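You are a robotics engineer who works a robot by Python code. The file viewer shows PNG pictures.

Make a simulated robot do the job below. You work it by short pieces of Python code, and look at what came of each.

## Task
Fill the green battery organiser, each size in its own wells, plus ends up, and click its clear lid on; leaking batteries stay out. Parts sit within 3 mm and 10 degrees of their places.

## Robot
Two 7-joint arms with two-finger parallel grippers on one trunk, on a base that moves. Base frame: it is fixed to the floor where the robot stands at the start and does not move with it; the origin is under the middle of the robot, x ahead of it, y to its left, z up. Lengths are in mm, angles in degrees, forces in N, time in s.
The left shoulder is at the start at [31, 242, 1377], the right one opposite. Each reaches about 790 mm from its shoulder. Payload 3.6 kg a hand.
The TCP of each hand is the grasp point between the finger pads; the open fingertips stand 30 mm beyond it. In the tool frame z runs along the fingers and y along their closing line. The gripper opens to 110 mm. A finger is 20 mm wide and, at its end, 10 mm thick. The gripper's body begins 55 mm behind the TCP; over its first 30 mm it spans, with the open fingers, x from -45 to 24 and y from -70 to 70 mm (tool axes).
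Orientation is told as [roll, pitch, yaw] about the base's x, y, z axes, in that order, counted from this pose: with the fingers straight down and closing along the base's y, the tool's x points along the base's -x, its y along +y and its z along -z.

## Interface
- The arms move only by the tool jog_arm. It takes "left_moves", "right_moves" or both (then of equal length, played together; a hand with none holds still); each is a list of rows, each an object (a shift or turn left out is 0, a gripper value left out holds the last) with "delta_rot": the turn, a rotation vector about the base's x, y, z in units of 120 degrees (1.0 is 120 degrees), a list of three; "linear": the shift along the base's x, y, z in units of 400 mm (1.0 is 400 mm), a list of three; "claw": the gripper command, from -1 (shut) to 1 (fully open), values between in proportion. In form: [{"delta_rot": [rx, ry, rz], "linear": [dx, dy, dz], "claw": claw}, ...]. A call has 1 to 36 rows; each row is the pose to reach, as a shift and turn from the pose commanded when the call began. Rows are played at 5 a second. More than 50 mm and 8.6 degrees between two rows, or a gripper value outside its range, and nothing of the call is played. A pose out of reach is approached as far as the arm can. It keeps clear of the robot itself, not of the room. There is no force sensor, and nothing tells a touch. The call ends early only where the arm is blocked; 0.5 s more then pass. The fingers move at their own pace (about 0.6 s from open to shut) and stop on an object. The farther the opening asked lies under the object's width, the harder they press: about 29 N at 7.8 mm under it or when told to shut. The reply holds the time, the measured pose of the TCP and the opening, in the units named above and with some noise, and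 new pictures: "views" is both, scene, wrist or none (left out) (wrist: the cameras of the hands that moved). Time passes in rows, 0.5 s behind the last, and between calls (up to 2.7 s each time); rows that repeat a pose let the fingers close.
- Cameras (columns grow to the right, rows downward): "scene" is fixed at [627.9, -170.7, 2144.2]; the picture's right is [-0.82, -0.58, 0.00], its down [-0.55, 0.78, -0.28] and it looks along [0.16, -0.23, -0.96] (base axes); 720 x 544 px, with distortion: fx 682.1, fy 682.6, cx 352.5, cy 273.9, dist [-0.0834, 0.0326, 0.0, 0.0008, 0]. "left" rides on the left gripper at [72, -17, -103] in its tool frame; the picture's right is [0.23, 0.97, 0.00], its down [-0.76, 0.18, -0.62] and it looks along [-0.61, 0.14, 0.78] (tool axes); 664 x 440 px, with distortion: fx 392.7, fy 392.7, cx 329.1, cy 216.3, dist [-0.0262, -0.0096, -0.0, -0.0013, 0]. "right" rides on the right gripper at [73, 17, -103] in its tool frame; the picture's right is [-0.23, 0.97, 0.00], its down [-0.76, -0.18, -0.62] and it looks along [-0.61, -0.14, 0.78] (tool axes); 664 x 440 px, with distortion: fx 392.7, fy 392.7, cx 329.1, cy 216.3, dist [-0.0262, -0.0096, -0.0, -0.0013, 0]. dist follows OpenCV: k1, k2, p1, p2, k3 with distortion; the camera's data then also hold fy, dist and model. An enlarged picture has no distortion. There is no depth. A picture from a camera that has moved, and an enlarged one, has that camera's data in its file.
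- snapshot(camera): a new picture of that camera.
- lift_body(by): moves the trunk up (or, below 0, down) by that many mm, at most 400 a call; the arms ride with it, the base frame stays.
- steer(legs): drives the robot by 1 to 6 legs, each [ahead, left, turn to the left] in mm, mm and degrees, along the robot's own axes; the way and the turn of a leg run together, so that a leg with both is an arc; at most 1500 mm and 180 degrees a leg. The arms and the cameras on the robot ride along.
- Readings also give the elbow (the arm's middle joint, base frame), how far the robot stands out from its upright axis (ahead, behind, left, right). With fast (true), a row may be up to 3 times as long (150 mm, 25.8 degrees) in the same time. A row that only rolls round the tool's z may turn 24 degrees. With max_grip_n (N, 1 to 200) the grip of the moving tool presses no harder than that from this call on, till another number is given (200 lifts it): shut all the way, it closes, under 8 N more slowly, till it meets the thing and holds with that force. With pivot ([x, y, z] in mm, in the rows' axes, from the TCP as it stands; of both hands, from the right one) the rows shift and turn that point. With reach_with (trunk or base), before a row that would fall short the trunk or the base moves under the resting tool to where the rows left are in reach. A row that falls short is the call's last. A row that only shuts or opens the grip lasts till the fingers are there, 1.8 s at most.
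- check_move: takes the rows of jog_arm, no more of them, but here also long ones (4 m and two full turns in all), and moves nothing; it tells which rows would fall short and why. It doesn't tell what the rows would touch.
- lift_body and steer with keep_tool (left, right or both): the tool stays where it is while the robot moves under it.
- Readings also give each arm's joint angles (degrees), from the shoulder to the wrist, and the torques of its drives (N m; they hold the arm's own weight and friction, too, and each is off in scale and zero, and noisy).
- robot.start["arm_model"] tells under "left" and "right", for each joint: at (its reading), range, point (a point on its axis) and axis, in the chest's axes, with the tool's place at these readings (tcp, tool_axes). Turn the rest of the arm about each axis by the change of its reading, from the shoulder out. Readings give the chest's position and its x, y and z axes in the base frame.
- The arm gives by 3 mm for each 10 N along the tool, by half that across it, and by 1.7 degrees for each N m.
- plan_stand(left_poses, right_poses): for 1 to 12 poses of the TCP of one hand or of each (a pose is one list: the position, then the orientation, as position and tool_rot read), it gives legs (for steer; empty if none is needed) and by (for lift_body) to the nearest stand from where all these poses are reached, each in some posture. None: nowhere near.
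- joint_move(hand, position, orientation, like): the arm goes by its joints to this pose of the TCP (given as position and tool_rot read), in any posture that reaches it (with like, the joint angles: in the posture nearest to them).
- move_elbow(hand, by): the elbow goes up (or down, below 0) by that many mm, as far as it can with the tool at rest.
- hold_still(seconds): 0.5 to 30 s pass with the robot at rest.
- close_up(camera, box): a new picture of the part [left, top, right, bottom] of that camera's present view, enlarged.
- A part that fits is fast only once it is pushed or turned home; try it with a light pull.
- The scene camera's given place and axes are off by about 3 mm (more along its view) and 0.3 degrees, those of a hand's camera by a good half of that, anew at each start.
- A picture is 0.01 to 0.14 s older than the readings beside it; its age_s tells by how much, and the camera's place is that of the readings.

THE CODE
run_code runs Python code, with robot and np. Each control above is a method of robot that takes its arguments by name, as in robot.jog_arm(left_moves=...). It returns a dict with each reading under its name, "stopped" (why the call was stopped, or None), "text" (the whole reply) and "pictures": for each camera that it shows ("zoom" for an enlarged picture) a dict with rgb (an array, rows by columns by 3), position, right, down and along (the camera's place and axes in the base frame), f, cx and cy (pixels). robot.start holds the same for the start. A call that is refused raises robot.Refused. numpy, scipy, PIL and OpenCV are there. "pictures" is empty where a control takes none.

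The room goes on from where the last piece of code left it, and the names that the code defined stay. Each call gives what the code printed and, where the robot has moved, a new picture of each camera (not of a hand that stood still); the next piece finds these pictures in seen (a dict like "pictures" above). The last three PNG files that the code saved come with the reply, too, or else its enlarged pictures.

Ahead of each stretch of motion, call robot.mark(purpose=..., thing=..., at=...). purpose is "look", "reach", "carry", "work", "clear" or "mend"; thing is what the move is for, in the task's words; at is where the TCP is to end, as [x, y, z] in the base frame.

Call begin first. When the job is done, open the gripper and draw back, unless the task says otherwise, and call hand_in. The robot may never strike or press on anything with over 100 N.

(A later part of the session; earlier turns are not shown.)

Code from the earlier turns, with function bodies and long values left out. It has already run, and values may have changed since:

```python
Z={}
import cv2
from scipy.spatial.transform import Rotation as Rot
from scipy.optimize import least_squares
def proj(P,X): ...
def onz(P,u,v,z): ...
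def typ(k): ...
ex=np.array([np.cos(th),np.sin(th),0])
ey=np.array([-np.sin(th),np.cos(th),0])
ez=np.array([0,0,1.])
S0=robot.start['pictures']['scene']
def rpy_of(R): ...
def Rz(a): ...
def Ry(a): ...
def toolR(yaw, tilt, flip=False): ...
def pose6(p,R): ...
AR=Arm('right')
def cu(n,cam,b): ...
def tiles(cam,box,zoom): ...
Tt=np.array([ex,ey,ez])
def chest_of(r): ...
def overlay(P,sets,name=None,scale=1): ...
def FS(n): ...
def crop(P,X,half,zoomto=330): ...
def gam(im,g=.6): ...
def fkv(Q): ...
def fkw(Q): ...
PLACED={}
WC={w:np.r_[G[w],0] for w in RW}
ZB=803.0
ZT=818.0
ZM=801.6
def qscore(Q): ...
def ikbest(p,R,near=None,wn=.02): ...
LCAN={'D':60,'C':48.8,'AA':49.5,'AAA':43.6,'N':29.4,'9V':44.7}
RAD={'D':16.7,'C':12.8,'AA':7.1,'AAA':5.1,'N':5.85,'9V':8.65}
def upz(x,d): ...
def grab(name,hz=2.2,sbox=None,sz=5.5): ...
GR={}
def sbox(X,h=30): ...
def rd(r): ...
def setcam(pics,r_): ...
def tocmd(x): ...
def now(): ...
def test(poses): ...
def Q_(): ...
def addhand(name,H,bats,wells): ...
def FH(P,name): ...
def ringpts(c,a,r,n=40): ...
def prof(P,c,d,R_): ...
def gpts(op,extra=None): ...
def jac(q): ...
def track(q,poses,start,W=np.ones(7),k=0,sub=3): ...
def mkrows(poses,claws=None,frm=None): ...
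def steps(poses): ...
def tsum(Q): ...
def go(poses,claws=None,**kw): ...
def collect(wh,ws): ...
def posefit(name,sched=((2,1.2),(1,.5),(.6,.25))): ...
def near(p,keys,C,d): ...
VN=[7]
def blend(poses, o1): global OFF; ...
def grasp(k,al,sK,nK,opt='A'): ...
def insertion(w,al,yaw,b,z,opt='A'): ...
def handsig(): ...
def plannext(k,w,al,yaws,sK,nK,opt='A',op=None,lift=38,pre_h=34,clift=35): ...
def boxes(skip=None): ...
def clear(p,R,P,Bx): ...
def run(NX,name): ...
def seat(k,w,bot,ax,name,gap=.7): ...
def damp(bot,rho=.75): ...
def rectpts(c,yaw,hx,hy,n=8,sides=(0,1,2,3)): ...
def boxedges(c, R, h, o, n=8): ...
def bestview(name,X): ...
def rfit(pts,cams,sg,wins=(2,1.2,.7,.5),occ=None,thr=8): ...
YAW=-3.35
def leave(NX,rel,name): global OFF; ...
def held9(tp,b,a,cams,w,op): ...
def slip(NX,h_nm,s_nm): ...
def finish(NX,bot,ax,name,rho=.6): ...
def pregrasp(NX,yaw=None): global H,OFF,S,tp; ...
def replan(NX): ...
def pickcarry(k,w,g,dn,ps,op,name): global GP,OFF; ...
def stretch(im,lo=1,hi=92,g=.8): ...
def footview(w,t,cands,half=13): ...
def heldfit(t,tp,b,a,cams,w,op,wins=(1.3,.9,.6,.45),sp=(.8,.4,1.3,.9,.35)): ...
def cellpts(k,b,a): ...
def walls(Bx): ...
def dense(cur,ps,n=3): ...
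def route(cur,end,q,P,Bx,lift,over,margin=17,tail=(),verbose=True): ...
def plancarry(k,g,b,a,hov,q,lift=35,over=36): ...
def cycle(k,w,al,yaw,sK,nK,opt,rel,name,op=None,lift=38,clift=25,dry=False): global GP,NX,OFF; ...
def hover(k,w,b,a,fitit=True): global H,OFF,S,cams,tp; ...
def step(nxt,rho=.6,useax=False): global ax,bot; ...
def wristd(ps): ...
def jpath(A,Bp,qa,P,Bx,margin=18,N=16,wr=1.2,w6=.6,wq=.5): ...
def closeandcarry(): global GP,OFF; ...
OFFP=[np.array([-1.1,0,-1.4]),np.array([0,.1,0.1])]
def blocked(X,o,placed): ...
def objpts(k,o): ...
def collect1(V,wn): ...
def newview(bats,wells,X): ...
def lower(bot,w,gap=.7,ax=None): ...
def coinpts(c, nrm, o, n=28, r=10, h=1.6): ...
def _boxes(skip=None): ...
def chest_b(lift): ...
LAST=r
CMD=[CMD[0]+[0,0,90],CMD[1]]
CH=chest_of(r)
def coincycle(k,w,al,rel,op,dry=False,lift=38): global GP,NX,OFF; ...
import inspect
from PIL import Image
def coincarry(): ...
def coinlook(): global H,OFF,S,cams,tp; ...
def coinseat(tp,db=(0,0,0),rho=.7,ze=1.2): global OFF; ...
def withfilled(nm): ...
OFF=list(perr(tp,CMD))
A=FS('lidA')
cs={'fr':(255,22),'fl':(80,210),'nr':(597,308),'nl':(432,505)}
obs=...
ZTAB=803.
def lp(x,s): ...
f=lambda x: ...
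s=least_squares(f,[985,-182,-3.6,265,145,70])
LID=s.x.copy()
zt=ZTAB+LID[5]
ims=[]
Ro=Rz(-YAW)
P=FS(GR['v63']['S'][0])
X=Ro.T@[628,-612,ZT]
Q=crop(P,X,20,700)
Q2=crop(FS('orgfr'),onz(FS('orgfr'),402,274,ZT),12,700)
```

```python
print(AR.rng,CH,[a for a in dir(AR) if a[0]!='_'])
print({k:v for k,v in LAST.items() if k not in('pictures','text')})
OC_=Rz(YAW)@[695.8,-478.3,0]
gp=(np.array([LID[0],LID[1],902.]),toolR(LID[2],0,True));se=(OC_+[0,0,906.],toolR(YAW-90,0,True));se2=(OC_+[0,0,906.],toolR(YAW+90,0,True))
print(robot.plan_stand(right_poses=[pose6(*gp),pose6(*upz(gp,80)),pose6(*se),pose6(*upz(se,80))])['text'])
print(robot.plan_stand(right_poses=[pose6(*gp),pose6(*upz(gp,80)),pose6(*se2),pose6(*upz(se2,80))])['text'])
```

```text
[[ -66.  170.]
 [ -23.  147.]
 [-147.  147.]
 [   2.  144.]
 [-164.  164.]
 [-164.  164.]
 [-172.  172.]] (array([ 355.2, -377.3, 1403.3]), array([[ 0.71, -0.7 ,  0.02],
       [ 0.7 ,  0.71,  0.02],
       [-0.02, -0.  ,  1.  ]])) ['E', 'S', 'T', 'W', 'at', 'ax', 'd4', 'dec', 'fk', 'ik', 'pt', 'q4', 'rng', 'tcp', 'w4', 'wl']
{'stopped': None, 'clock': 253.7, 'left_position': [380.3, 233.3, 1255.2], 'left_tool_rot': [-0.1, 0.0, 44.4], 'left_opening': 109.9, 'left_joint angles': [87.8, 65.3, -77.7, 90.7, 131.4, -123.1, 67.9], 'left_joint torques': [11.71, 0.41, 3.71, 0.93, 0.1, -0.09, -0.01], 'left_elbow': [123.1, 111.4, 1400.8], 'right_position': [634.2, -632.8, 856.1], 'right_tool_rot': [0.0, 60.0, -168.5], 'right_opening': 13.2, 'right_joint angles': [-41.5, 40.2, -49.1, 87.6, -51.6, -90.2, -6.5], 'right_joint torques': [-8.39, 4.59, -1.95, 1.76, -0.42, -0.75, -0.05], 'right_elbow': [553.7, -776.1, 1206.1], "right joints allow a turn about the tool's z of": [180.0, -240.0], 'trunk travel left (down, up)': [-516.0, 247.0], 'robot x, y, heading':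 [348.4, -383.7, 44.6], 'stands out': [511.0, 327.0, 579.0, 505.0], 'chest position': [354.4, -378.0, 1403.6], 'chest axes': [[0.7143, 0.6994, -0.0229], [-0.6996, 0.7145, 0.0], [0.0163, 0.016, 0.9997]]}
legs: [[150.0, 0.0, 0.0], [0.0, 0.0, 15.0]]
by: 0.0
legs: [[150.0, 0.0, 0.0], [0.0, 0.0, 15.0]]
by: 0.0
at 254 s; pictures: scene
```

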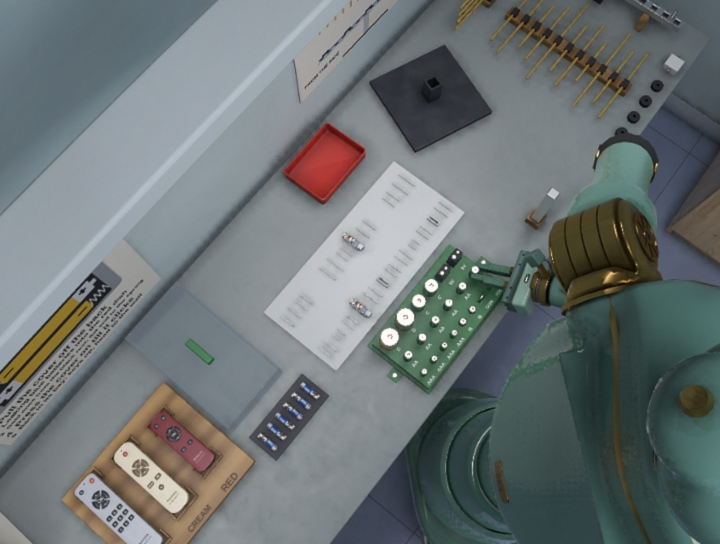

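```python
CH=chest_of(LAST);CHnow=CH
print(AR.S,AR.wl,AR.d4.max(),AR.d4.min())
def chestS(X,Y,h,lift):
    b=np.interp(lift,[-300,-200,-120,-65,0,27],[95,55,32,22,11,8.5]);pit=np.interp(lift,[-300,-200,-120,-65,0,27],[15,9,5.2,3.4,1.8,1.3])
    return np.array([X,Y,1377+lift])+Rz(h)@[b,0,0],Rz(h)@Ry(pit)
B0xy=np.array([348.4,-383.7,0])
def lidposes(tilt,flip,turn):
    R=toolR(LID[2],tilt,flip);top=np.array([LID[0],LID[1],ZTAB+LID[5]]);g=top+[0,0,9]-R@[0,0,21];rel=g-top
    Rt=Rz(YAW+turn-LID[2]);s=OC_+[0,0,807+LID[5]]+Rt@rel
    return (g,R),(s,Rt@R)
for s_,h,lift in((0,44.6,-65),(0,44.6,-120),(0,44.6,-200),(0,60,-65),(0,60,-120),(100,44.6,26),(100,44.6,-65),(150,44.6,26),(200,44.6,26),(250,44.6,26),(150,44.6,-65),(150,60,26),(100,60,26)):
    p=B0xy+s_*ey;CH=chestS(p[0],p[1],h,lift);out=[]
    for tilt in(0,12):
      for flip,turn in((True,-90),(True,90)):
        g,se=lidposes(tilt,flip,turn);qs=[ikbest(*x) for x in(g,upz(g,90),upz(se,80),upz(se,-12))]
        if turn==-90: out.append('| t%d g %s'%(tilt,None if qs[0] is None else qs[0].round().astype(int).tolist()))
        out.append('%d:%s'%(turn,[None if q is None else int(qscore(q)) for q in qs[2:]]))
    print(s_,h,lift,*out)
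CH=CHnow
```

```text
[  19.4 -241.8    0.2] [   0.07   -0.07 -189.99] 602.6970696636774 241.9743585356793
0 44.6 -65 | t0 g None -90:[None, 618] 90:[None, 637] | t12 g [66, 24, -79, 45, 84, -81, -84] -90:[None, 508] 90:[None, 737]
0 44.6 -120 | t0 g [75, 28, -80, 44, 104, -93, -88] -90:[None, None] 90:[None, None] | t12 g [72, 32, -79, 60, 89, -91, -74] -90:[None, None] 90:[None, None]
0 44.6 -200 | t0 g [84, 38, -78, 65, 111, -106, -72] -90:[None, None] 90:[None, None] | t12 g [82, 40, -78, 77, 98, -105, -63] -90:[None, None] 90:[None, None]
0 60 -65 | t0 g [62, 51, -80, 59, 103, -80, -85] -90:[None, 1166] 90:[None, 1403] | t12 g [59, 53, -78, 71, 85, -80, -70] -90:[None, 893] 90:[None, 1268]
0 60 -120 | t0 g [68, 58, -79, 71, 106, -88, -78] -90:[None, None] 90:[None, None] | t12 g [65, 60, -77, 82, 90, -88, -65] -90:[None, None] 90:[None, None]
100 44.6 26 | t0 g None -90:[641, 106] 90:[661, 106] | t12 g [53, 32, -78, 46, 77, -66, -92] -90:[597, 19] 90:[544, 130]
100 44.6 -65 | t0 g [64, 42, -79, 60, 100, -84, -90] -90:[None, 676] 90:[None, 682] | t12 g [60, 45, -78, 73, 82, -82, -76] -90:[None, 642] 90:[None, 564]
150 44.6 26 | t0 g [53, 36, -79, 42, 98, -70, -107] -90:[559, 141] 90:[561, 142] | t12 g [50, 42, -80, 58, 76, -65, -88] -90:[602, 101] 90:[400, 147]
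200 44.6 26 | t0 g [50, 46, -79, 53, 97, -68, -106] -90:[397, 153] 90:[399, 154] | t12 g [46, 50, -79, 67, 75, -63, -88] -90:[516, 139] 90:[230, 123]
250 44.6 26 | t0 g [46, 53, -77, 60, 96, -65, -107] -90:[220, 124] 90:[221, 125] | t12 g [43, 57, -80, 73, 74, -58, -89] -90:[359, 146] 90:[118, 71]
150 44.6 -65 | t0 g [61, 51, -79, 70, 100, -82, -90] -90:[None, 578] 90:[None, 579] | t12 g [57, 54, -77, 81, 81, -80, -76] -90:[None, 634] 90:[848, 406]
150 60 26 | t0 g [42, 62, -80, 65, 99, -59, -98] -90:[1047, 202] 90:[1048, 201] | t12 g [39, 65, -80, 76, 75, -56, -76] -90:[1194, 159] 90:[746, 155]
100 60 26 | t0 g [47, 55, -80, 57, 100, -63, -98] -90:[1294, 180] 90:[1295, 179] | t12 g [42, 57, -77, 69, 76, -61, -78] -90:[1277, 120] 90:[1020, 180]
at 254 s; pictures: none, as the robot has not moved
```

```python
P0=robot.start['pictures']['scene'];print(P0.keys())
def projd(P,X):
    X=np.atleast_2d(X);M=np.array([P['right'],P['down'],P['along']]);c=(X-np.array(P['position']))@M.T;x=c[:,:2]/c[:,2:];r2=(x**2).sum(1,keepdims=True)
    return x*(1-.0834*r2+.0326*r2**2)*682.3+[352.5,273.9]
an=np.linspace(0,2*np.pi,60);ims=[]
for P in(P0,robot.snapshot(camera='scene')['pictures']['scene']):
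    sets=[]
    for s_,col in((0,(255,255,0)),(250,(255,0,0))):
        c=B0xy+s_*ey;rr=np.where(np.cos(an)>0,200,290);X=c+(np.c_[rr*np.cos(an),230*np.sin(an),0*an])@Rz(44.6).T;sets.append((projd(P,X),col))
    Q=dict(P);Q['rgb']=gam(P['rgb'],.7);ims.append(overlay(Q,sets))
Image.fromarray(np.hstack(ims)).save('a.png')
Image.fromarray(np.hstack([robot.start['pictures']['left']['rgb'],robot.start['pictures']['right']['rgb'],robot.snapshot(camera='left')['pictures']['left']['rgb']])).save('b.png')
```

```text
dict_keys(['position', 'right', 'down', 'along', 'f', 'cx', 'cy', 'fy', 'dist', 'model', 'age_s', 'rgb'])
at 254 s; pictures: a.png, b.png
```

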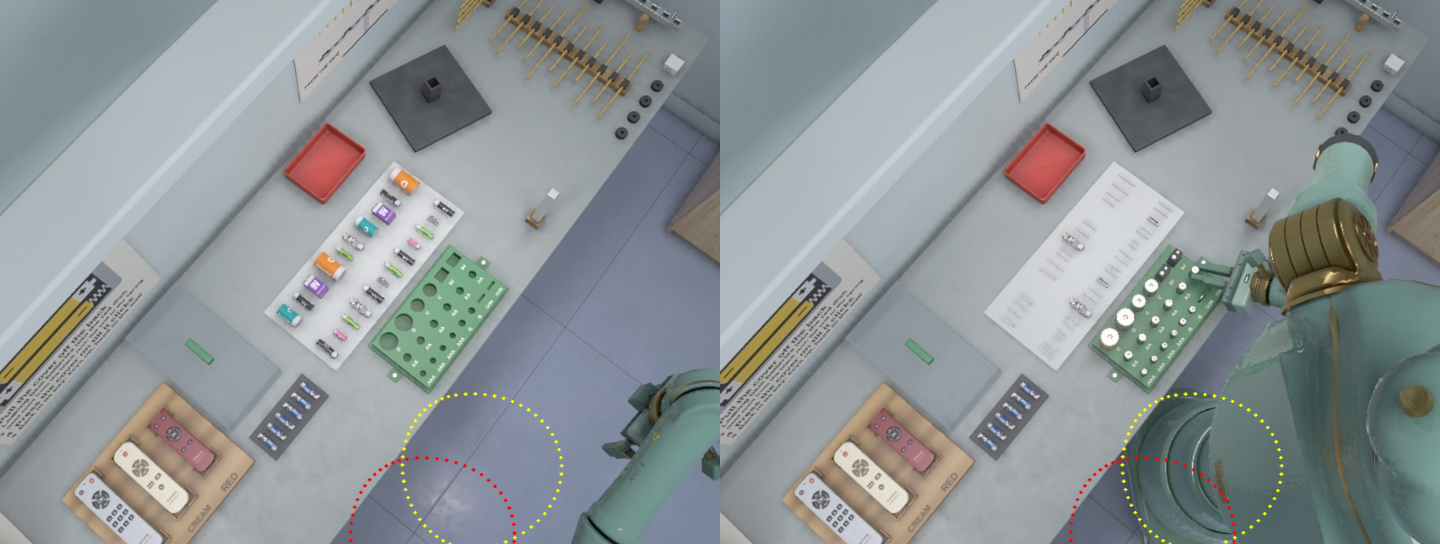

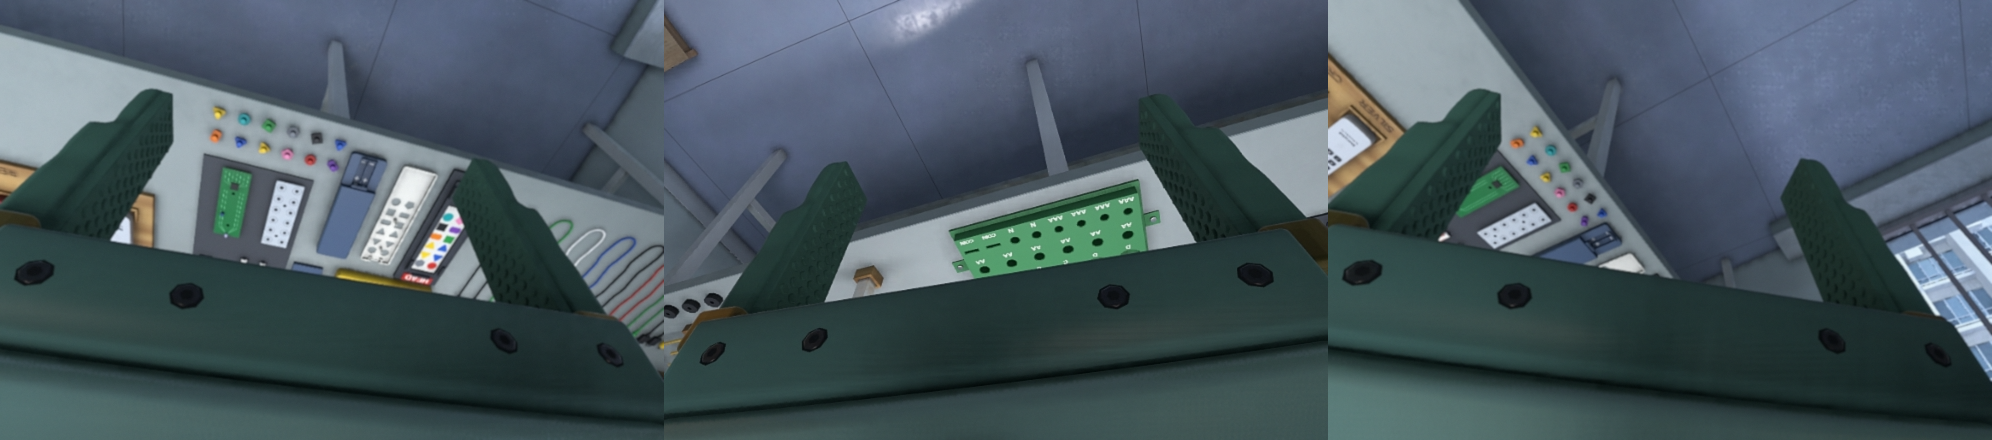

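```python
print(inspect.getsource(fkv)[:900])
def drawarm(q,P):
    im=P['rgb'].copy();p,R,pts=fkw(q[None]);pts=pts[0];ov=im.copy();o=np.array(P['position'])
    S_=CH[0]+CH[1]@AR.S;E=pts[3];W=p[0]-R[0][:,2]*190
    segs=[(CH[0],S_,65),(S_,E,45),(E,W,40),(W,p[0]-R[0][:,2]*95,45),(p[0]+R[0]@[0,-55,-75],p[0]+R[0]@[0,55,-75],28),(p[0]+R[0]@[80,19,-112],p[0]+R[0]@[40,0,-130],18),(CH[0]-[0,0,50],CH[0]-[0,0,300],150)]
    for a,b,r in segs:
        for t in np.linspace(0,1,14):
            X=a+(b-a)*t;uv=projd(P,X)[0];cv2.circle(ov,tuple(int(x) for x in uv),int(682*r/((X-o)@P['along'])),(255,0,0),-1)
    return cv2.addWeighted(im,.6,ov,.4,0)[100:,250:]
ims=[]
for s_,h,dx in((220,44.6,0),(260,44.6,0),(300,44.6,0),(340,44.6,0),(320,35,0),(380,30,0)):
    p=B0xy+s_*ey+dx*ex;CH=chestS(p[0],p[1],h,26);g,se=lidposes(0,False,-90);qs=[ikbest(*x) for x in(g,upz(g,85),upz(se,78),upz(se,-12))]
    print(s_,h,[None if q is None else q.round().astype(int).tolist() for q in qs])
    q=ikbest(*upz(se,18));ims.append(drawarm(q,P0))
CH=CHnow
Image.fromarray(np.vstack([np.hstack(ims[:3]),np.hstack(ims[3:])])).save('a.png')
```

```text
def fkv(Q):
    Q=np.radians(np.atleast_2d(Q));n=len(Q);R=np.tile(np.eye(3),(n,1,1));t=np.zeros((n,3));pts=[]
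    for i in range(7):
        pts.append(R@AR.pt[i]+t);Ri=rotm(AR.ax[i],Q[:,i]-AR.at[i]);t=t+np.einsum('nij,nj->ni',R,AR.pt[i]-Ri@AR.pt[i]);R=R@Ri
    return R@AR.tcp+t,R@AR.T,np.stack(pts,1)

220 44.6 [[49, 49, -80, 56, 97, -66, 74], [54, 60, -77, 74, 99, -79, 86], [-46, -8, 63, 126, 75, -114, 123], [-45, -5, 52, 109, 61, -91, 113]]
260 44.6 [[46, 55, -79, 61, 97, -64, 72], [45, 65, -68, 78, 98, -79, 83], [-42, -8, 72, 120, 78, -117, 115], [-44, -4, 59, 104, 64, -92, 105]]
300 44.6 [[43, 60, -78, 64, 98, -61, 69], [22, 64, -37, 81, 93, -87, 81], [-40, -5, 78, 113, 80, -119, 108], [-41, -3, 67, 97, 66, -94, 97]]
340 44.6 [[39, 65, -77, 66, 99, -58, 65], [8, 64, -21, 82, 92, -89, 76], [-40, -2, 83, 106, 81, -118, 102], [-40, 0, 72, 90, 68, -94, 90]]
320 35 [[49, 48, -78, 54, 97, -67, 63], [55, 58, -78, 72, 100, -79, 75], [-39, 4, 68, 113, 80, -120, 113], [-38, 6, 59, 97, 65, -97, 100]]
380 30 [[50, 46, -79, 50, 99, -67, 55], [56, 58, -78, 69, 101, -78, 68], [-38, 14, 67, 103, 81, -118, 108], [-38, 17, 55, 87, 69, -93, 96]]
at 254 s; pictures: a.png
```

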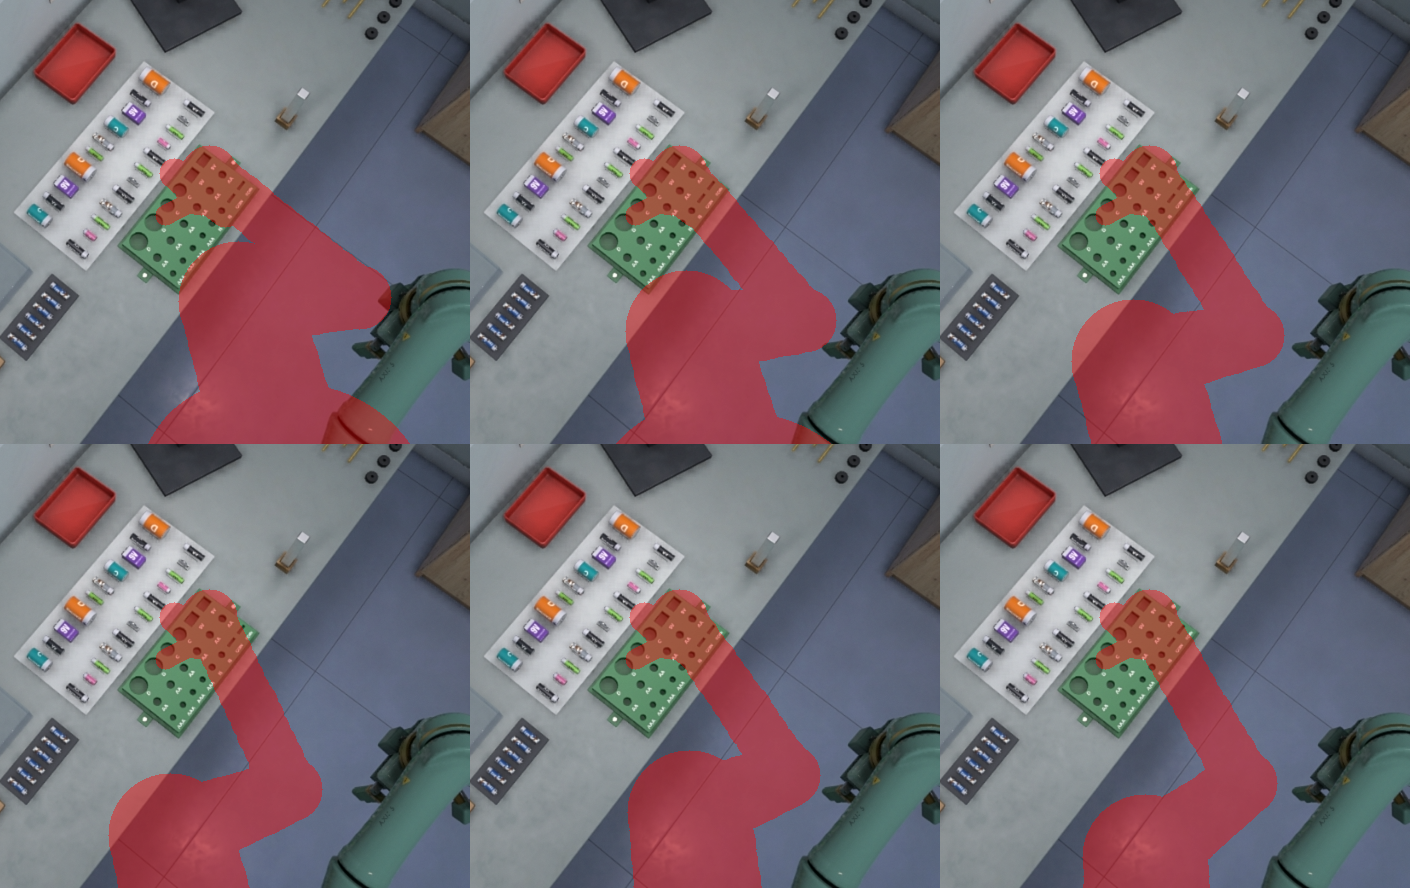

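```python
CH=CHnow;SS=320
g,se=lidposes(0,True,-90);print(g[0],se[0],rpy_of(g[1]),rpy_of(se[1]))
pre=(g[0]-SS*ey+[0,0,50],g[1]);cur=now()
Bx=boxes();Bx[3,:6]=[865,1140,-197,-41,790,890];Bx[2,0]=1155
bk,Qt=route(cur,pre,Q_(),gpts(34),Bx,38,2)
print(np.round([x[0] for x in bk]));print(Qt.round())
print(test(bk))
# after the step
p=B0xy+SS*ey;CH=chestS(p[0],p[1],44.6,26);q=Qt[-1]
Q1=track(q,[upz(g,50),upz(g,20),g,upz(g,30)],upz(g,50),k=.006);print(Q1.round())
CH=CHnow
print(Rz(-44.6)@(SS*ey))
```

```text
[ 993.38 -181.73  900.8 ] [ 666.66 -518.14  904.8 ] [  0.     0.   176.37] [ 0.    0.   86.65]
rows 13 clear [10, 10, 15, 17, 20, 45, 64, 72, 76, 84, 81, 62, 54] tracked end [  12.   55.  -20.   76.   85.  -91. -106.] min margin [20. 65. 99. 29. 79. 71. 66.] q6max -88
[[ 634. -633.  872.]
 [ 641. -630.  892.]
 [ 673. -615.  898.]
 [ 709. -594.  902.]
 [ 745. -573.  905.]
 [ 782. -555.  908.]
 [ 820. -538.  913.]
 [ 857. -523.  920.]
 [ 895. -513.  929.]
 [ 929. -508.  938.]
 [ 953. -505.  945.]
 [ 967. -503.  950.]
 [ 973. -501.  951.]]
[[ -44.   42.  -48.   92.  -51.  -91.   -8.]
 [ -46.   45.  -47.   99.  -48.  -93.  -11.]
 [ -44.   48.  -43.  106.  -37.  -90.  -20.]
 [ -41.   51.  -39.  112.  -22.  -89.  -31.]
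 [ -35.   52.  -35.  115.   -7.  -89.  -41.]
 [ -29.   53.  -31.  115.   10.  -90.  -50.]
 [ -21.   54.  -27.  113.   27.  -91.  -58.]
 [ -13.   56.  -25.  108.   42.  -90.  -67.]
 [  -6.   57.  -23.  101.   57.  -88.  -78.]
 [   1.   57.  -22.   92.   69.  -88.  -89.]
 [   7.   57.  -21.   84.   78.  -89.  -98.]
 [  10.   56.  -20.   78.   83.  -90. -103.]
 [  12.   55.  -20.   76.   85.  -91. -106.]]
every row is in reach
[[  11.   56.  -20.   76.   85.  -91. -106.]
 [  13.   52.  -21.   70.   81.  -87. -110.]
 [  14.   49.  -22.   65.   79.  -84. -114.]
 [  12.   53.  -21.   72.   82.  -88. -109.]]
[238.55 213.29   0.  ]
at 254 s; pictures: scene
```

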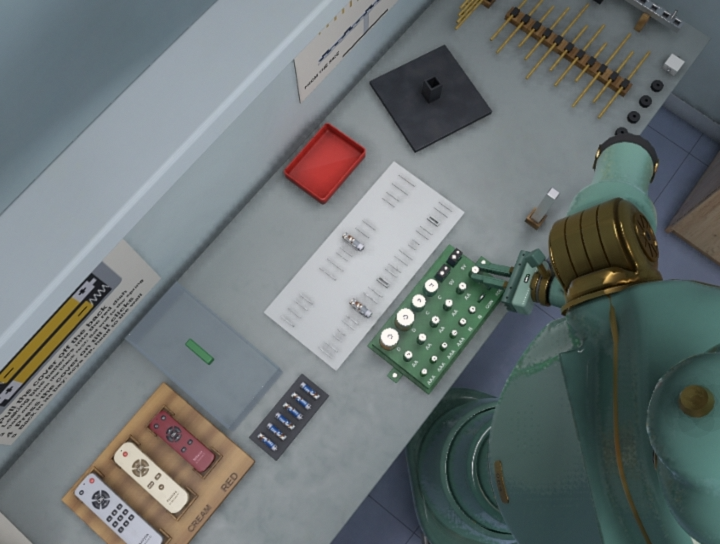

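```python
robot.mark(purpose='reach',thing='clear lid',at=pre[0].tolist())
rows=[now()]+blend(bk,OFFP);rows[0]=now()
go(rows,([22.5]*5+[34]*40)[:len(rows)])
P=cu('full20','scene',sbox(OC_+[0,0,835],80));Image.fromarray(gam(P['rgb'],.8)).save('a.png')
T_=tiles('scene',sbox(OC_+[0,0,835],78),6);print(len(T_));FULL=T_
```

```text
14 rows t 257.2 stop None err [-0.19  0.7  -2.9 ] [-0.19  0.21  0.23] open 34.1 q [  12.   55.  -20.   76.   85.  -91. -106.] chest z 1403.5
4
at 257 s; pictures: scene, right, a.png
```

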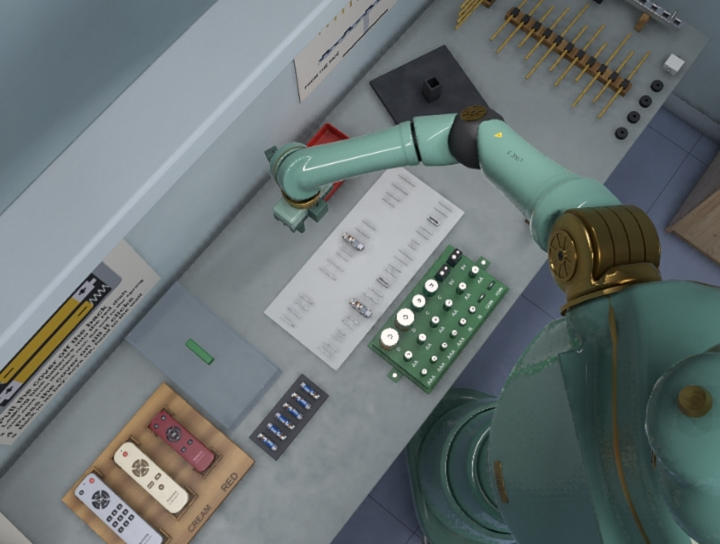

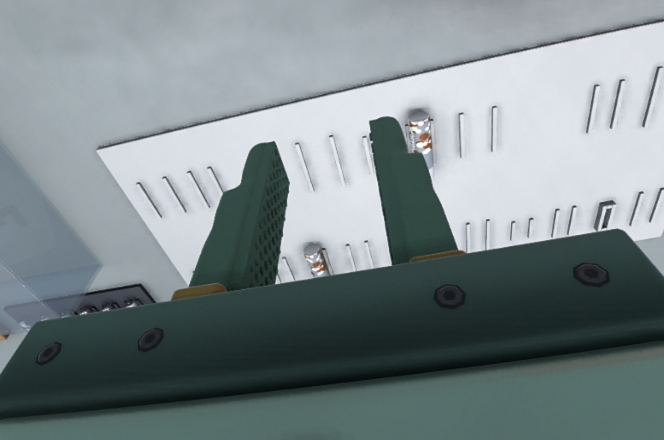

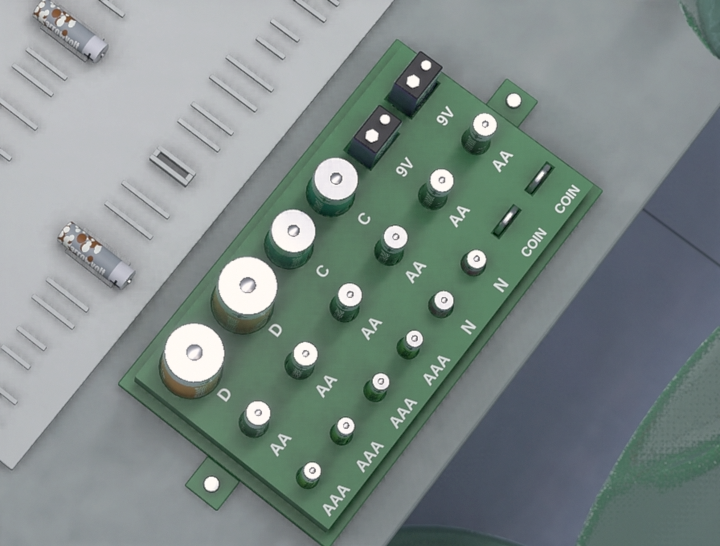

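```python
def inside(P,X,m=25):
    u,v=proj(P,X)[0];h,w=P['rgb'].shape[:2];return min(u,v,w-u,h-v)
for w,k in PLACED.items():
    t=typ(k)
    if t in('9V','K'): continue
    c=WC[w]+[0,0,ZB+LCAN[t]];Ps=max([FS(P) for P in FULL],key=lambda P:inside(P,c));cams=[Ps];used=[]
    for nm in (['v64'] if w in('AA1','AA2','AA3','AA4','AAA2','AAA3','N0','N1','C0','C1','D1') else ['v65'] if w=='AA5' else ['v58'] if w[0]=='A' else ['v64']):
        Ph=max([FH(P,nm) for P in GR[nm]['H']],key=lambda P:inside(P,c));cams.append(Ph);used.append((nm,int(inside(Ph,c))))
    x,ms=rfit(lambda x,P,ref:ringpts(c+x[:3],ez,RAD[t]-.47+x[3],36),cams,[2,2,3,.1],wins=(2,1.2,.7,.5))
    print(w,used,'top off',(Ro@x[:3]).round(1),'lean %.1f'%np.degrees(np.hypot(*x[:2])/LCAN[t]),[int(m[2].sum()) for m in ms])
ims=[]
for w in('K0','K1','9V0','9V1'):
    c=WC[w]+[0,0,ZT+1];Ps=max([FS(P) for P in FULL],key=lambda P:inside(P,c));Q=crop(Ps,c+[0,0,8],24,450);Q['rgb']=gam(Q['rgb'],.7);n=Rz(YAW)@[1,0,0]
    ims.append(overlay(Q,[(proj(Q,ringpts(c+n*s*1.6,n,10)[0]),(255,0,0)) for s in(1,-1)] if w[0]=='K' else [(proj(Q,rectpts(WC[w]+[0,0,ZB+45],YAW,8.5,13)[0]),(255,0,0))]))
Image.fromarray(np.hstack(ims)).save('a.png')
```

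```text
D0 [('v64', -59)] top off [-0.   0.3  1.3] lean 0.3 [36, 0]
D1 [('v64', 89)] top off [ 0.3 -0.3  0. ] lean 0.4 [36, 36]
C0 [('v64', 178)] top off [ 0.5 -0.4 -0.2] lean 0.8 [36, 36]
C1 [('v64', 175)] top off [ 0.2  0.1 -0.3] lean 0.2 [36, 35]
AA0 [('v58', 81)] top off [ 0.  -0.  -0.4] lean 0.0 [36, 36]
AA1 [('v64', 24)] top off [-0.3 -0.1 -0.5] lean 0.4 [36, 33]
AA2 [('v64', 150)] top off [ 0.6  0.1 -0.5] lean 0.7 [36, 36]
AA3 [('v64', 156)] top off [ 0.6 -0.1 -0.4] lean 0.7 [36, 36]
AA4 [('v64', 146)] top off [-0.1 -0.6 -0.5] lean 0.7 [36, 36]
AAA0 [('v58', 38)] top off [-0.5  0.1 -0.4] lean 0.6 [36, 36]
AAA1 [('v58', 151)] top off [ 0.3  0.2 -0.4] lean 0.5 [36, 34]
AAA2 [('v64', 17)] top off [ 0.1 -0.3 -0.5] lean 0.4 [36, 31]
AAA3 [('v64', 99)] top off [-0.1  0.1 -0.5] lean 0.2 [36, 36]
N0 [('v64', 69)] top off [ 0.3 -0.2 -0.7] lean 0.7 [36, 36]
N1 [('v64', 55)] top off [ 0.2  0.3 -0.7] lean 0.6 [36, 36]
AA5 [('v65', 147)] top off [0.2 0.3 0.3] lean 0.4 [36, 36]
at 257 s; pictures: a.png
```

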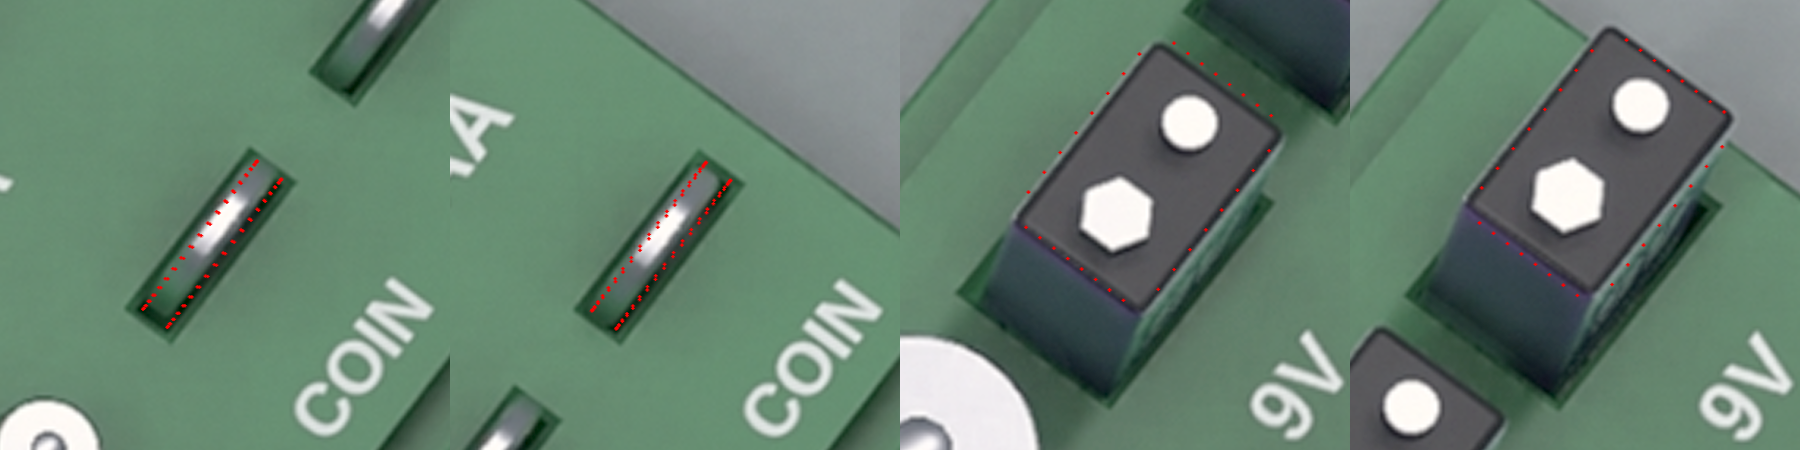

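```python
PL=robot.snapshot(camera='left')['pictures']['left']
w1=onz(PL,380,238,0);w2=onz(PL,500,175,0);print('left wall/sill on the floor',w1,w2)
if min(w1[1],w2[1])>900:
    robot.mark(purpose='reach',thing='clear lid',at=upz(g,50)[0].tolist())
    r=robot.steer(legs=[[238.5,213.3,0]]);LAST=r
    print({k:r[k] for k in('stopped','clock','robot x, y, heading','right_position','right_tool_rot','chest position','right_joint angles')});print(r['text'][:300])
```

```text
left wall/sill on the floor [ 794.15 1320.54    0.  ] [ 215.03 1279.84    0.  ]
{'stopped': None, 'clock': 260.5, 'robot x, y, heading': [374.9, -65.4, 44.4], 'right_position': [1000.0, -184.1, 949.8], 'right_tool_rot': [0.3, -0.1, 176.4], 'chest position': [380.0, -60.8, 1401.9], 'right_joint angles': [12.2, 55.3, -20.4, 75.6, 84.8, -91.0, -105.7]}
clock: 260.5
left_position: [408.5, 550.1, 1254.6]
left_tool_rot: [0.0, 0.0, 44.4]
left_opening: 109.9
left_joint angles: [88.0, 65.3, -77.7, 90.7, 131.6, -123.3, 68.1]
left_joint torques: [11.45, 1.32, 4.11, 1.29, 0.02, -0.09, 0.01]
left_elbow: [148.6, 428.4, 1402.5]
right_position: [1000.0, -184.1
at 260 s; pictures: scene, right, left
```

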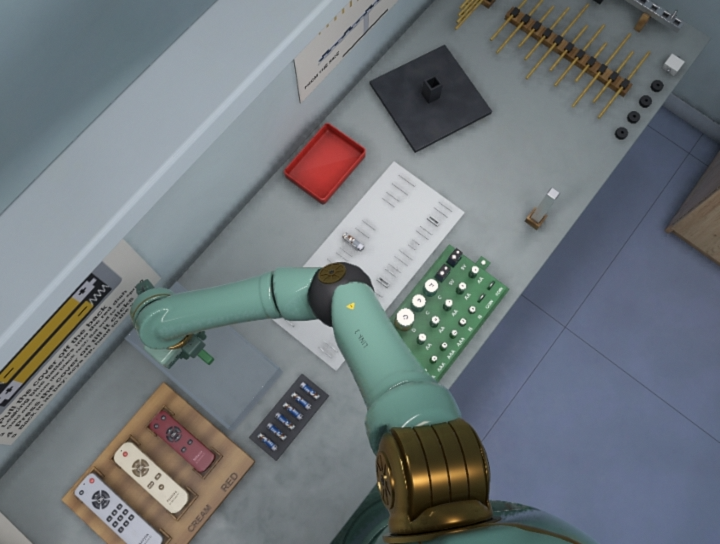

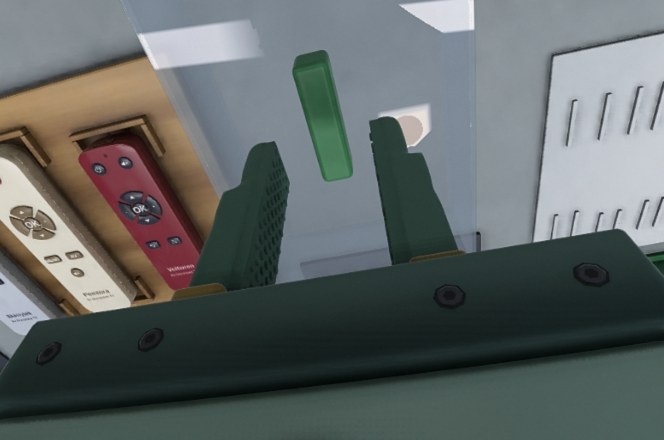

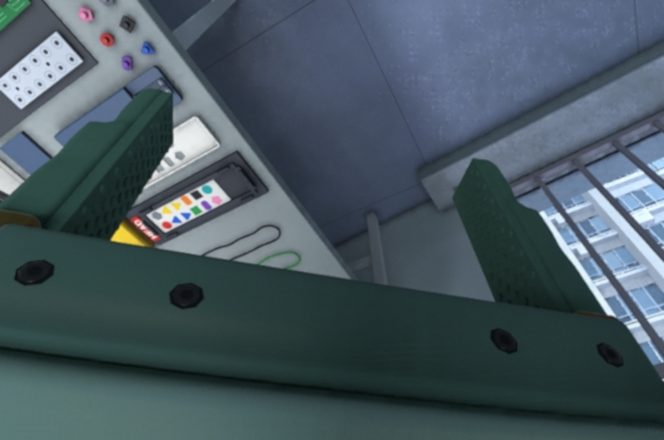

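```python
CH=chest_of(LAST);pm,Rm=rd(LAST)
dR=Rz(-.15);pp=np.array([374.9,-65.4,0])+dR@(CMD[0]-[348.4,-383.7,0]);print('carried cmd',pp,'reading',pm)
CMD=[.5*pp+.5*(pm-OFF[0]),dR@CMD[1]];print(now()[0],rpy_of(now()[1]))
def lidedges(c,R,dim,n=14,top=True,bot=True,inner=False):
    # c: centre of the lid's top face; R: x along its length
    L,W,Hh=dim;X=[];T=[];s=np.linspace(-.93,.93,n)[:,None];lab=[]
    for z,nm in((0,'top'),(-Hh,'bot')):
        if (nm=='top' and not top) or (nm=='bot' and not bot): continue
        for sy in(1,-1):
            s2=np.linspace(-.95,.95,2*n)[:,None];X.append(c+R@[0,sy*W/2,z]+s2*R[:,0]*L/2);T.append(np.tile(R[:,0],(2*n,1)));lab+=[nm+('y+' if sy>0 else'y-')]*(2*n)
        for sx in(1,-1):
            X.append(c+R@[sx*L/2,0,z]+s*R[:,1]*W/2);T.append(np.tile(R[:,1],(n,1)));lab+=[nm+('x+' if sx>0 else'x-')]*n
    X=np.vstack(X);return X,np.vstack(T),np.tile(c,(len(X),1)),np.array(lab)
VN[0]+=1;nmL='v%d'%VN[0];H,S=grab(nmL);addhand(nmL,H,[],[])
P=cu('t','right',[100,0,540,292]);setcam([P],LAST);P=FH(P,nmL);Z['hl']=P
top=np.array([LID[0],LID[1],ZTAB+LID[5]]);X,T,I,lab=lidedges(top,Rz(LID[2]),LID[3:6])
hb=boxedges(top+[0,0,9],Rz(LID[2]),np.array([28.7,7.2,9]),P['position'])[0]
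Q=dict(P);Q['rgb']=stretch(P['rgb'],15,92,1)
overlay(Q,[(proj(P,X[np.char.startswith(lab,'top')]),(255,0,0)),(proj(P,X[np.char.startswith(lab,'bot')]),(255,255,0)),(proj(P,hb),(255,0,255))],'a.png',2)
```

```text
carried cmd [1000.58 -184.44  952.2 ] reading [1000.  -184.1  949.8]
[ 999.74 -184.27  950.3 ] [  0.     0.   176.22]
at 260 s; pictures: a.png
```

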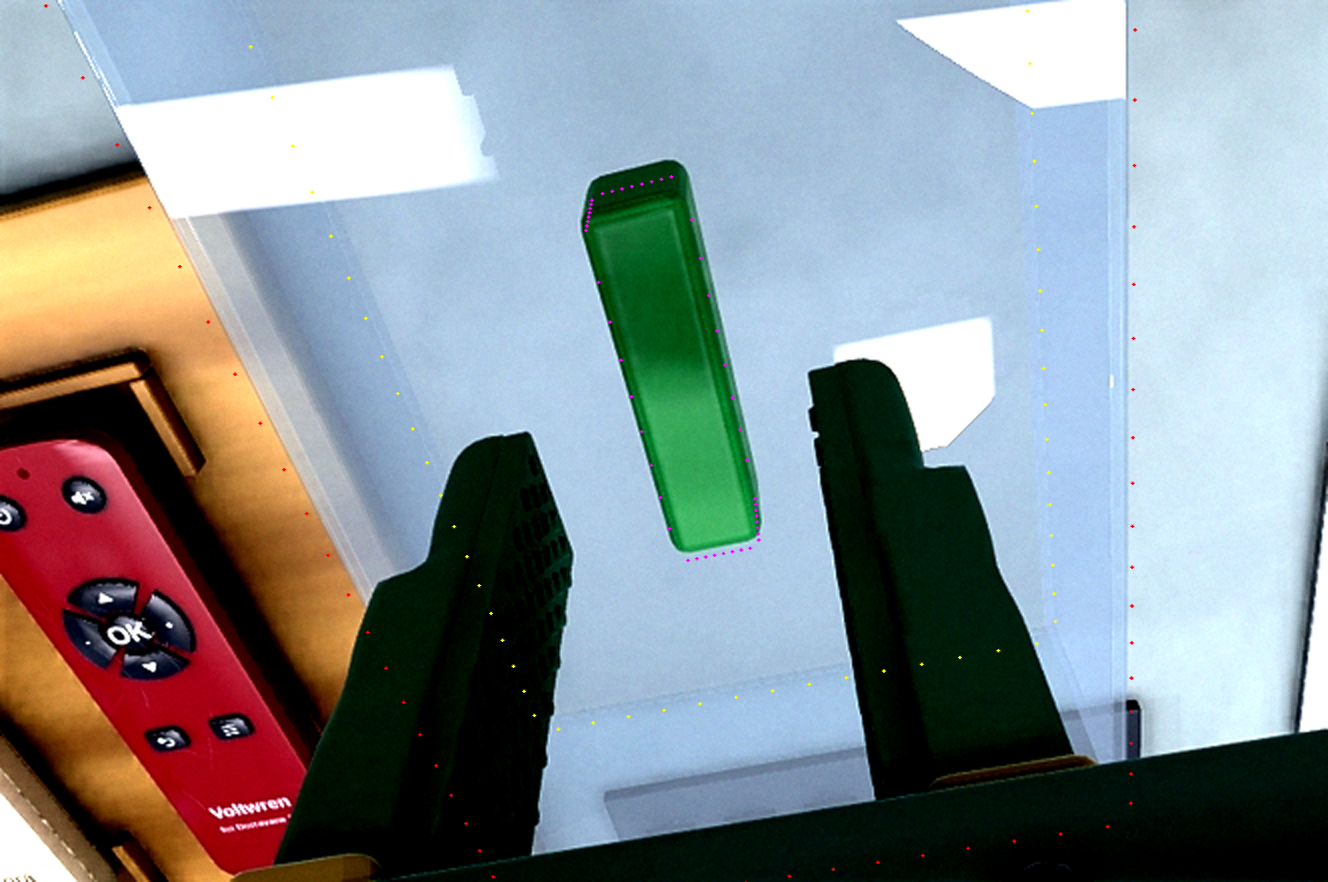

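```python
Pm=cu('matc','scene',sbox(onz(S0,265,312,804),10));Pm=FS('matc')
Ph=cu('t1','right',[500,20,620,100]);setcam([Ph],LAST);Ph=FH(Ph,nmL);Z['hmat']=Ph
Pb=cu('t2','right',[270,200,490,290]);setcam([Pb],LAST);Pb=FH(Pb,nmL);Z['hbot']=Pb
Pr=cu('t','right',[400,0,500,120]);setcam([Pr],LAST);Pr=FH(Pr,nmL);Z['hr']=Pr
def pad(im): return cv2.copyMakeBorder(im,0,546-im.shape[0],0,720-im.shape[1],cv2.BORDER_CONSTANT)
def hp(im,s=25,k=9):
    a=im.astype(float);m=cv2.medianBlur(im,2*s+1).astype(float);return np.clip(128+(cv2.GaussianBlur(a,(0,0),1)-m)*k,0,255).astype(np.uint8)
print([p['rgb'].shape for p in(Pm,Ph,Pb,Pr)])
Image.fromarray(np.vstack([np.hstack([pad(Pm['rgb']),pad(Ph['rgb'])]),np.hstack([pad(hp(Pb['rgb'])),pad(hp(Pr['rgb']))])])).save('a.png')
```

```text
[(546, 720, 3), (441, 664, 3), (441, 664, 3), (441, 664, 3)]
at 260 s; pictures: a.png
```

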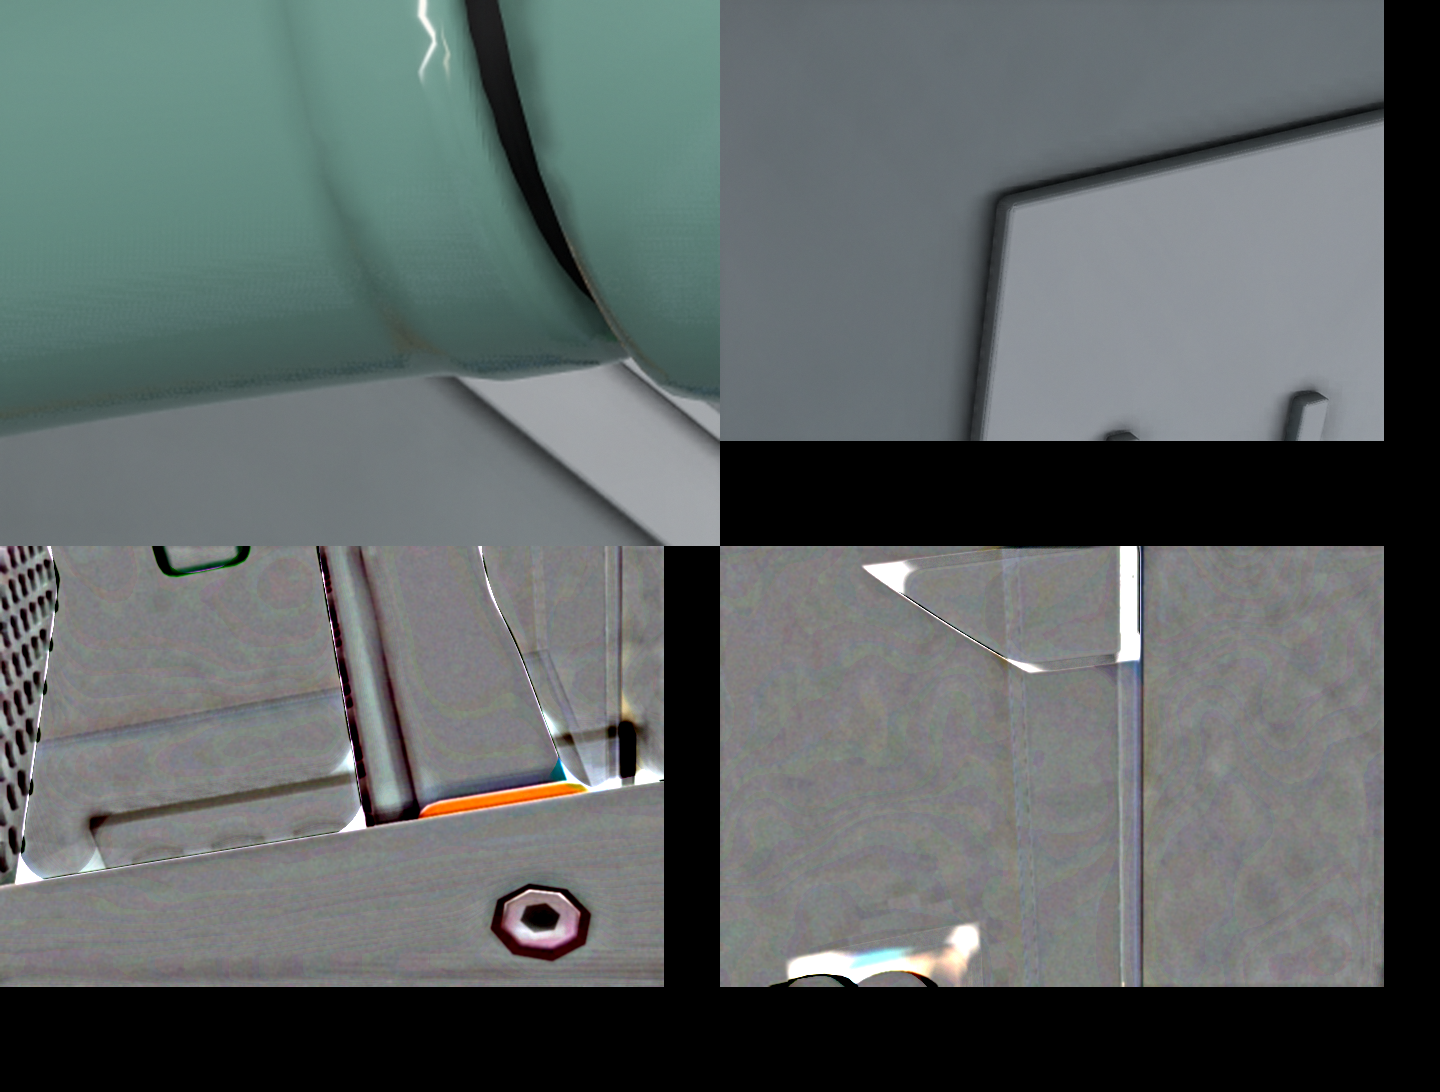

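```python
def rawH(P): 
    Q=dict(P);return Q
def camx(P,x):
    # hand camera corrected by a small turn (deg) about the TCP and a shift
    Rc=Rot.from_rotvec(np.radians(x[:3])).as_matrix();Q=dict(P);t0=now()[0]
    Q.update(position=t0+Rc@(np.array(P['position'])-t0)+x[3:6],right=Rc@P['right'],down=Rc@P['down'],along=Rc@P['along']);return Q
def ldist(P,a,b,uv):
    A=proj(P,np.array([a,b]));d=A[1]-A[0];d/=np.linalg.norm(d);return (np.array(uv)-A[0])@[-d[1],d[0]]*((a+b)/2-P['position'])@P['along']/P['f'] if False else ((np.array(uv)-A[0])@[-d[1],d[0]])*200/P['f']
def LP(y,s): return np.array([y[0],y[1],0])+Rz(y[2])@[s[0]*y[3]/2,s[1]*y[4]/2,y[5] if s[2] else y[6]]
h2=lambda u,v:((u+.5)/2-.5,(v+.5)/2-.5)
LO=[('hl',h2(58,0),(1,1)),('hl',h2(172,216),(1,1)),('hl',h2(368,592),(1,1)),('hr',(422,100),(-1,1)),('hr',(422,400),(-1,1)),('hl',h2(1126,750),(-1,1)),('hr',(306,154),(-1,0)),('hr',(317,404),(-1,0))]
def resj(v):
    y,x,m,hd=v[:7],v[7:13],v[13:15],v[15:18];r=[]
    for n,uv,s in obs: r+=list((proj(FS(n),LP(y,s))[0]-uv)/8/.2)
    for n,uv,(sy,t) in LO: r.append(ldist(camx(Z[n],x),LP(y,(-.6,sy,t)),LP(y,(.4,sy,t)),uv)/.15)
    for uv in((40,206),(335,149)): r.append(ldist(camx(Z['hbot'],x),LP(y,(-1,1,0)),LP(y,(-1,-1,0)),uv)/.4)
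    Xm=np.r_[m,ZM];r+=list((proj(FS('lidA'),Xm)[0]-(540,122))/1.7/.4)+list((proj(camx(Z['hmat'],x),Xm)[0]-(288,204))/8/.4)
    c=LP(y,(0,0,1));Ry_=Rz(y[2]);HP=lambda a,b,z:c+Ry_@[a*hd[0]/2,b*hd[1]/2,z*hd[2]]
    Pq=camx(Z['hl'],x)
    r.append(ldist(Pq,HP(1,1,0),HP(1,-1,0),h2(637,167))/.2);r.append(ldist(Pq,HP(-1,1,1),HP(-1,-1,1),h2(718,547))/.4)
    r.append(ldist(Pq,HP(-1,1,.95),HP(1,1,.95),h2(625,380))/.2);r.append(ldist(Pq,HP(-1,-1,.95),HP(1,-1,.95),h2(730,370))/.4)
    Ps=FS('lidH')
    for a,b,uv in((HP(1,1,.93),HP(1,-1,.93),(205,152)),(HP(-1,1,.05),HP(-1,-1,.05),(489,397)),(HP(1,1,.93),HP(-1,1,.93),(305,301)),(HP(1,-1,.93),HP(-1,-1,.93),(370,232))): r.append(ldist(Ps,a,b,uv)*6.5/.25)
    return np.r_[r,x[:3]/.15,x[3:]/1.0]
v0=np.r_[LID[:5],870,803,np.zeros(6),onz(FS('lidA'),540,122,ZM)[:2],57,14,18]
s=least_squares(resj,v0);v=s.x;sd=np.sqrt(np.diag(np.linalg.inv(s.jac.T@s.jac)))
print('lid',v[:7],sd[:7]);print('hand',v[7:13],sd[7:13]);print('handle',v[15:],sd[15:]);print(s.fun.round(1))
```

```text
lid [ 994.49 -181.83   -3.63  267.78  147.65  866.68  801.08] [0.21 0.08 0.03 0.24 0.19 0.75 0.82]
hand [-0.09  0.31 -0.29  1.21  0.47  1.37] [0.1  0.1  0.07 0.37 0.23 0.61]
handle [58.15 15.6  21.65] [0.43 0.25 0.87]
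[-1.2  0.2  1.1 -1.   1.2  0.4 -0.4 -1.2  0.7  0.5 -0.6 -0.6 -2.7  0.7  4.2  1.2  0.7 -1.8  0.2 -1.4  2.1  1.1 -0.4  0.2  0.4  0.2  0.1 -1.3 -1.3
  1.  -0.8  0.  -2.1  0.3 -0.6  2.1 -1.9  1.2  0.5  1.4]
at 260 s; pictures: none, as the robot has not moved
```

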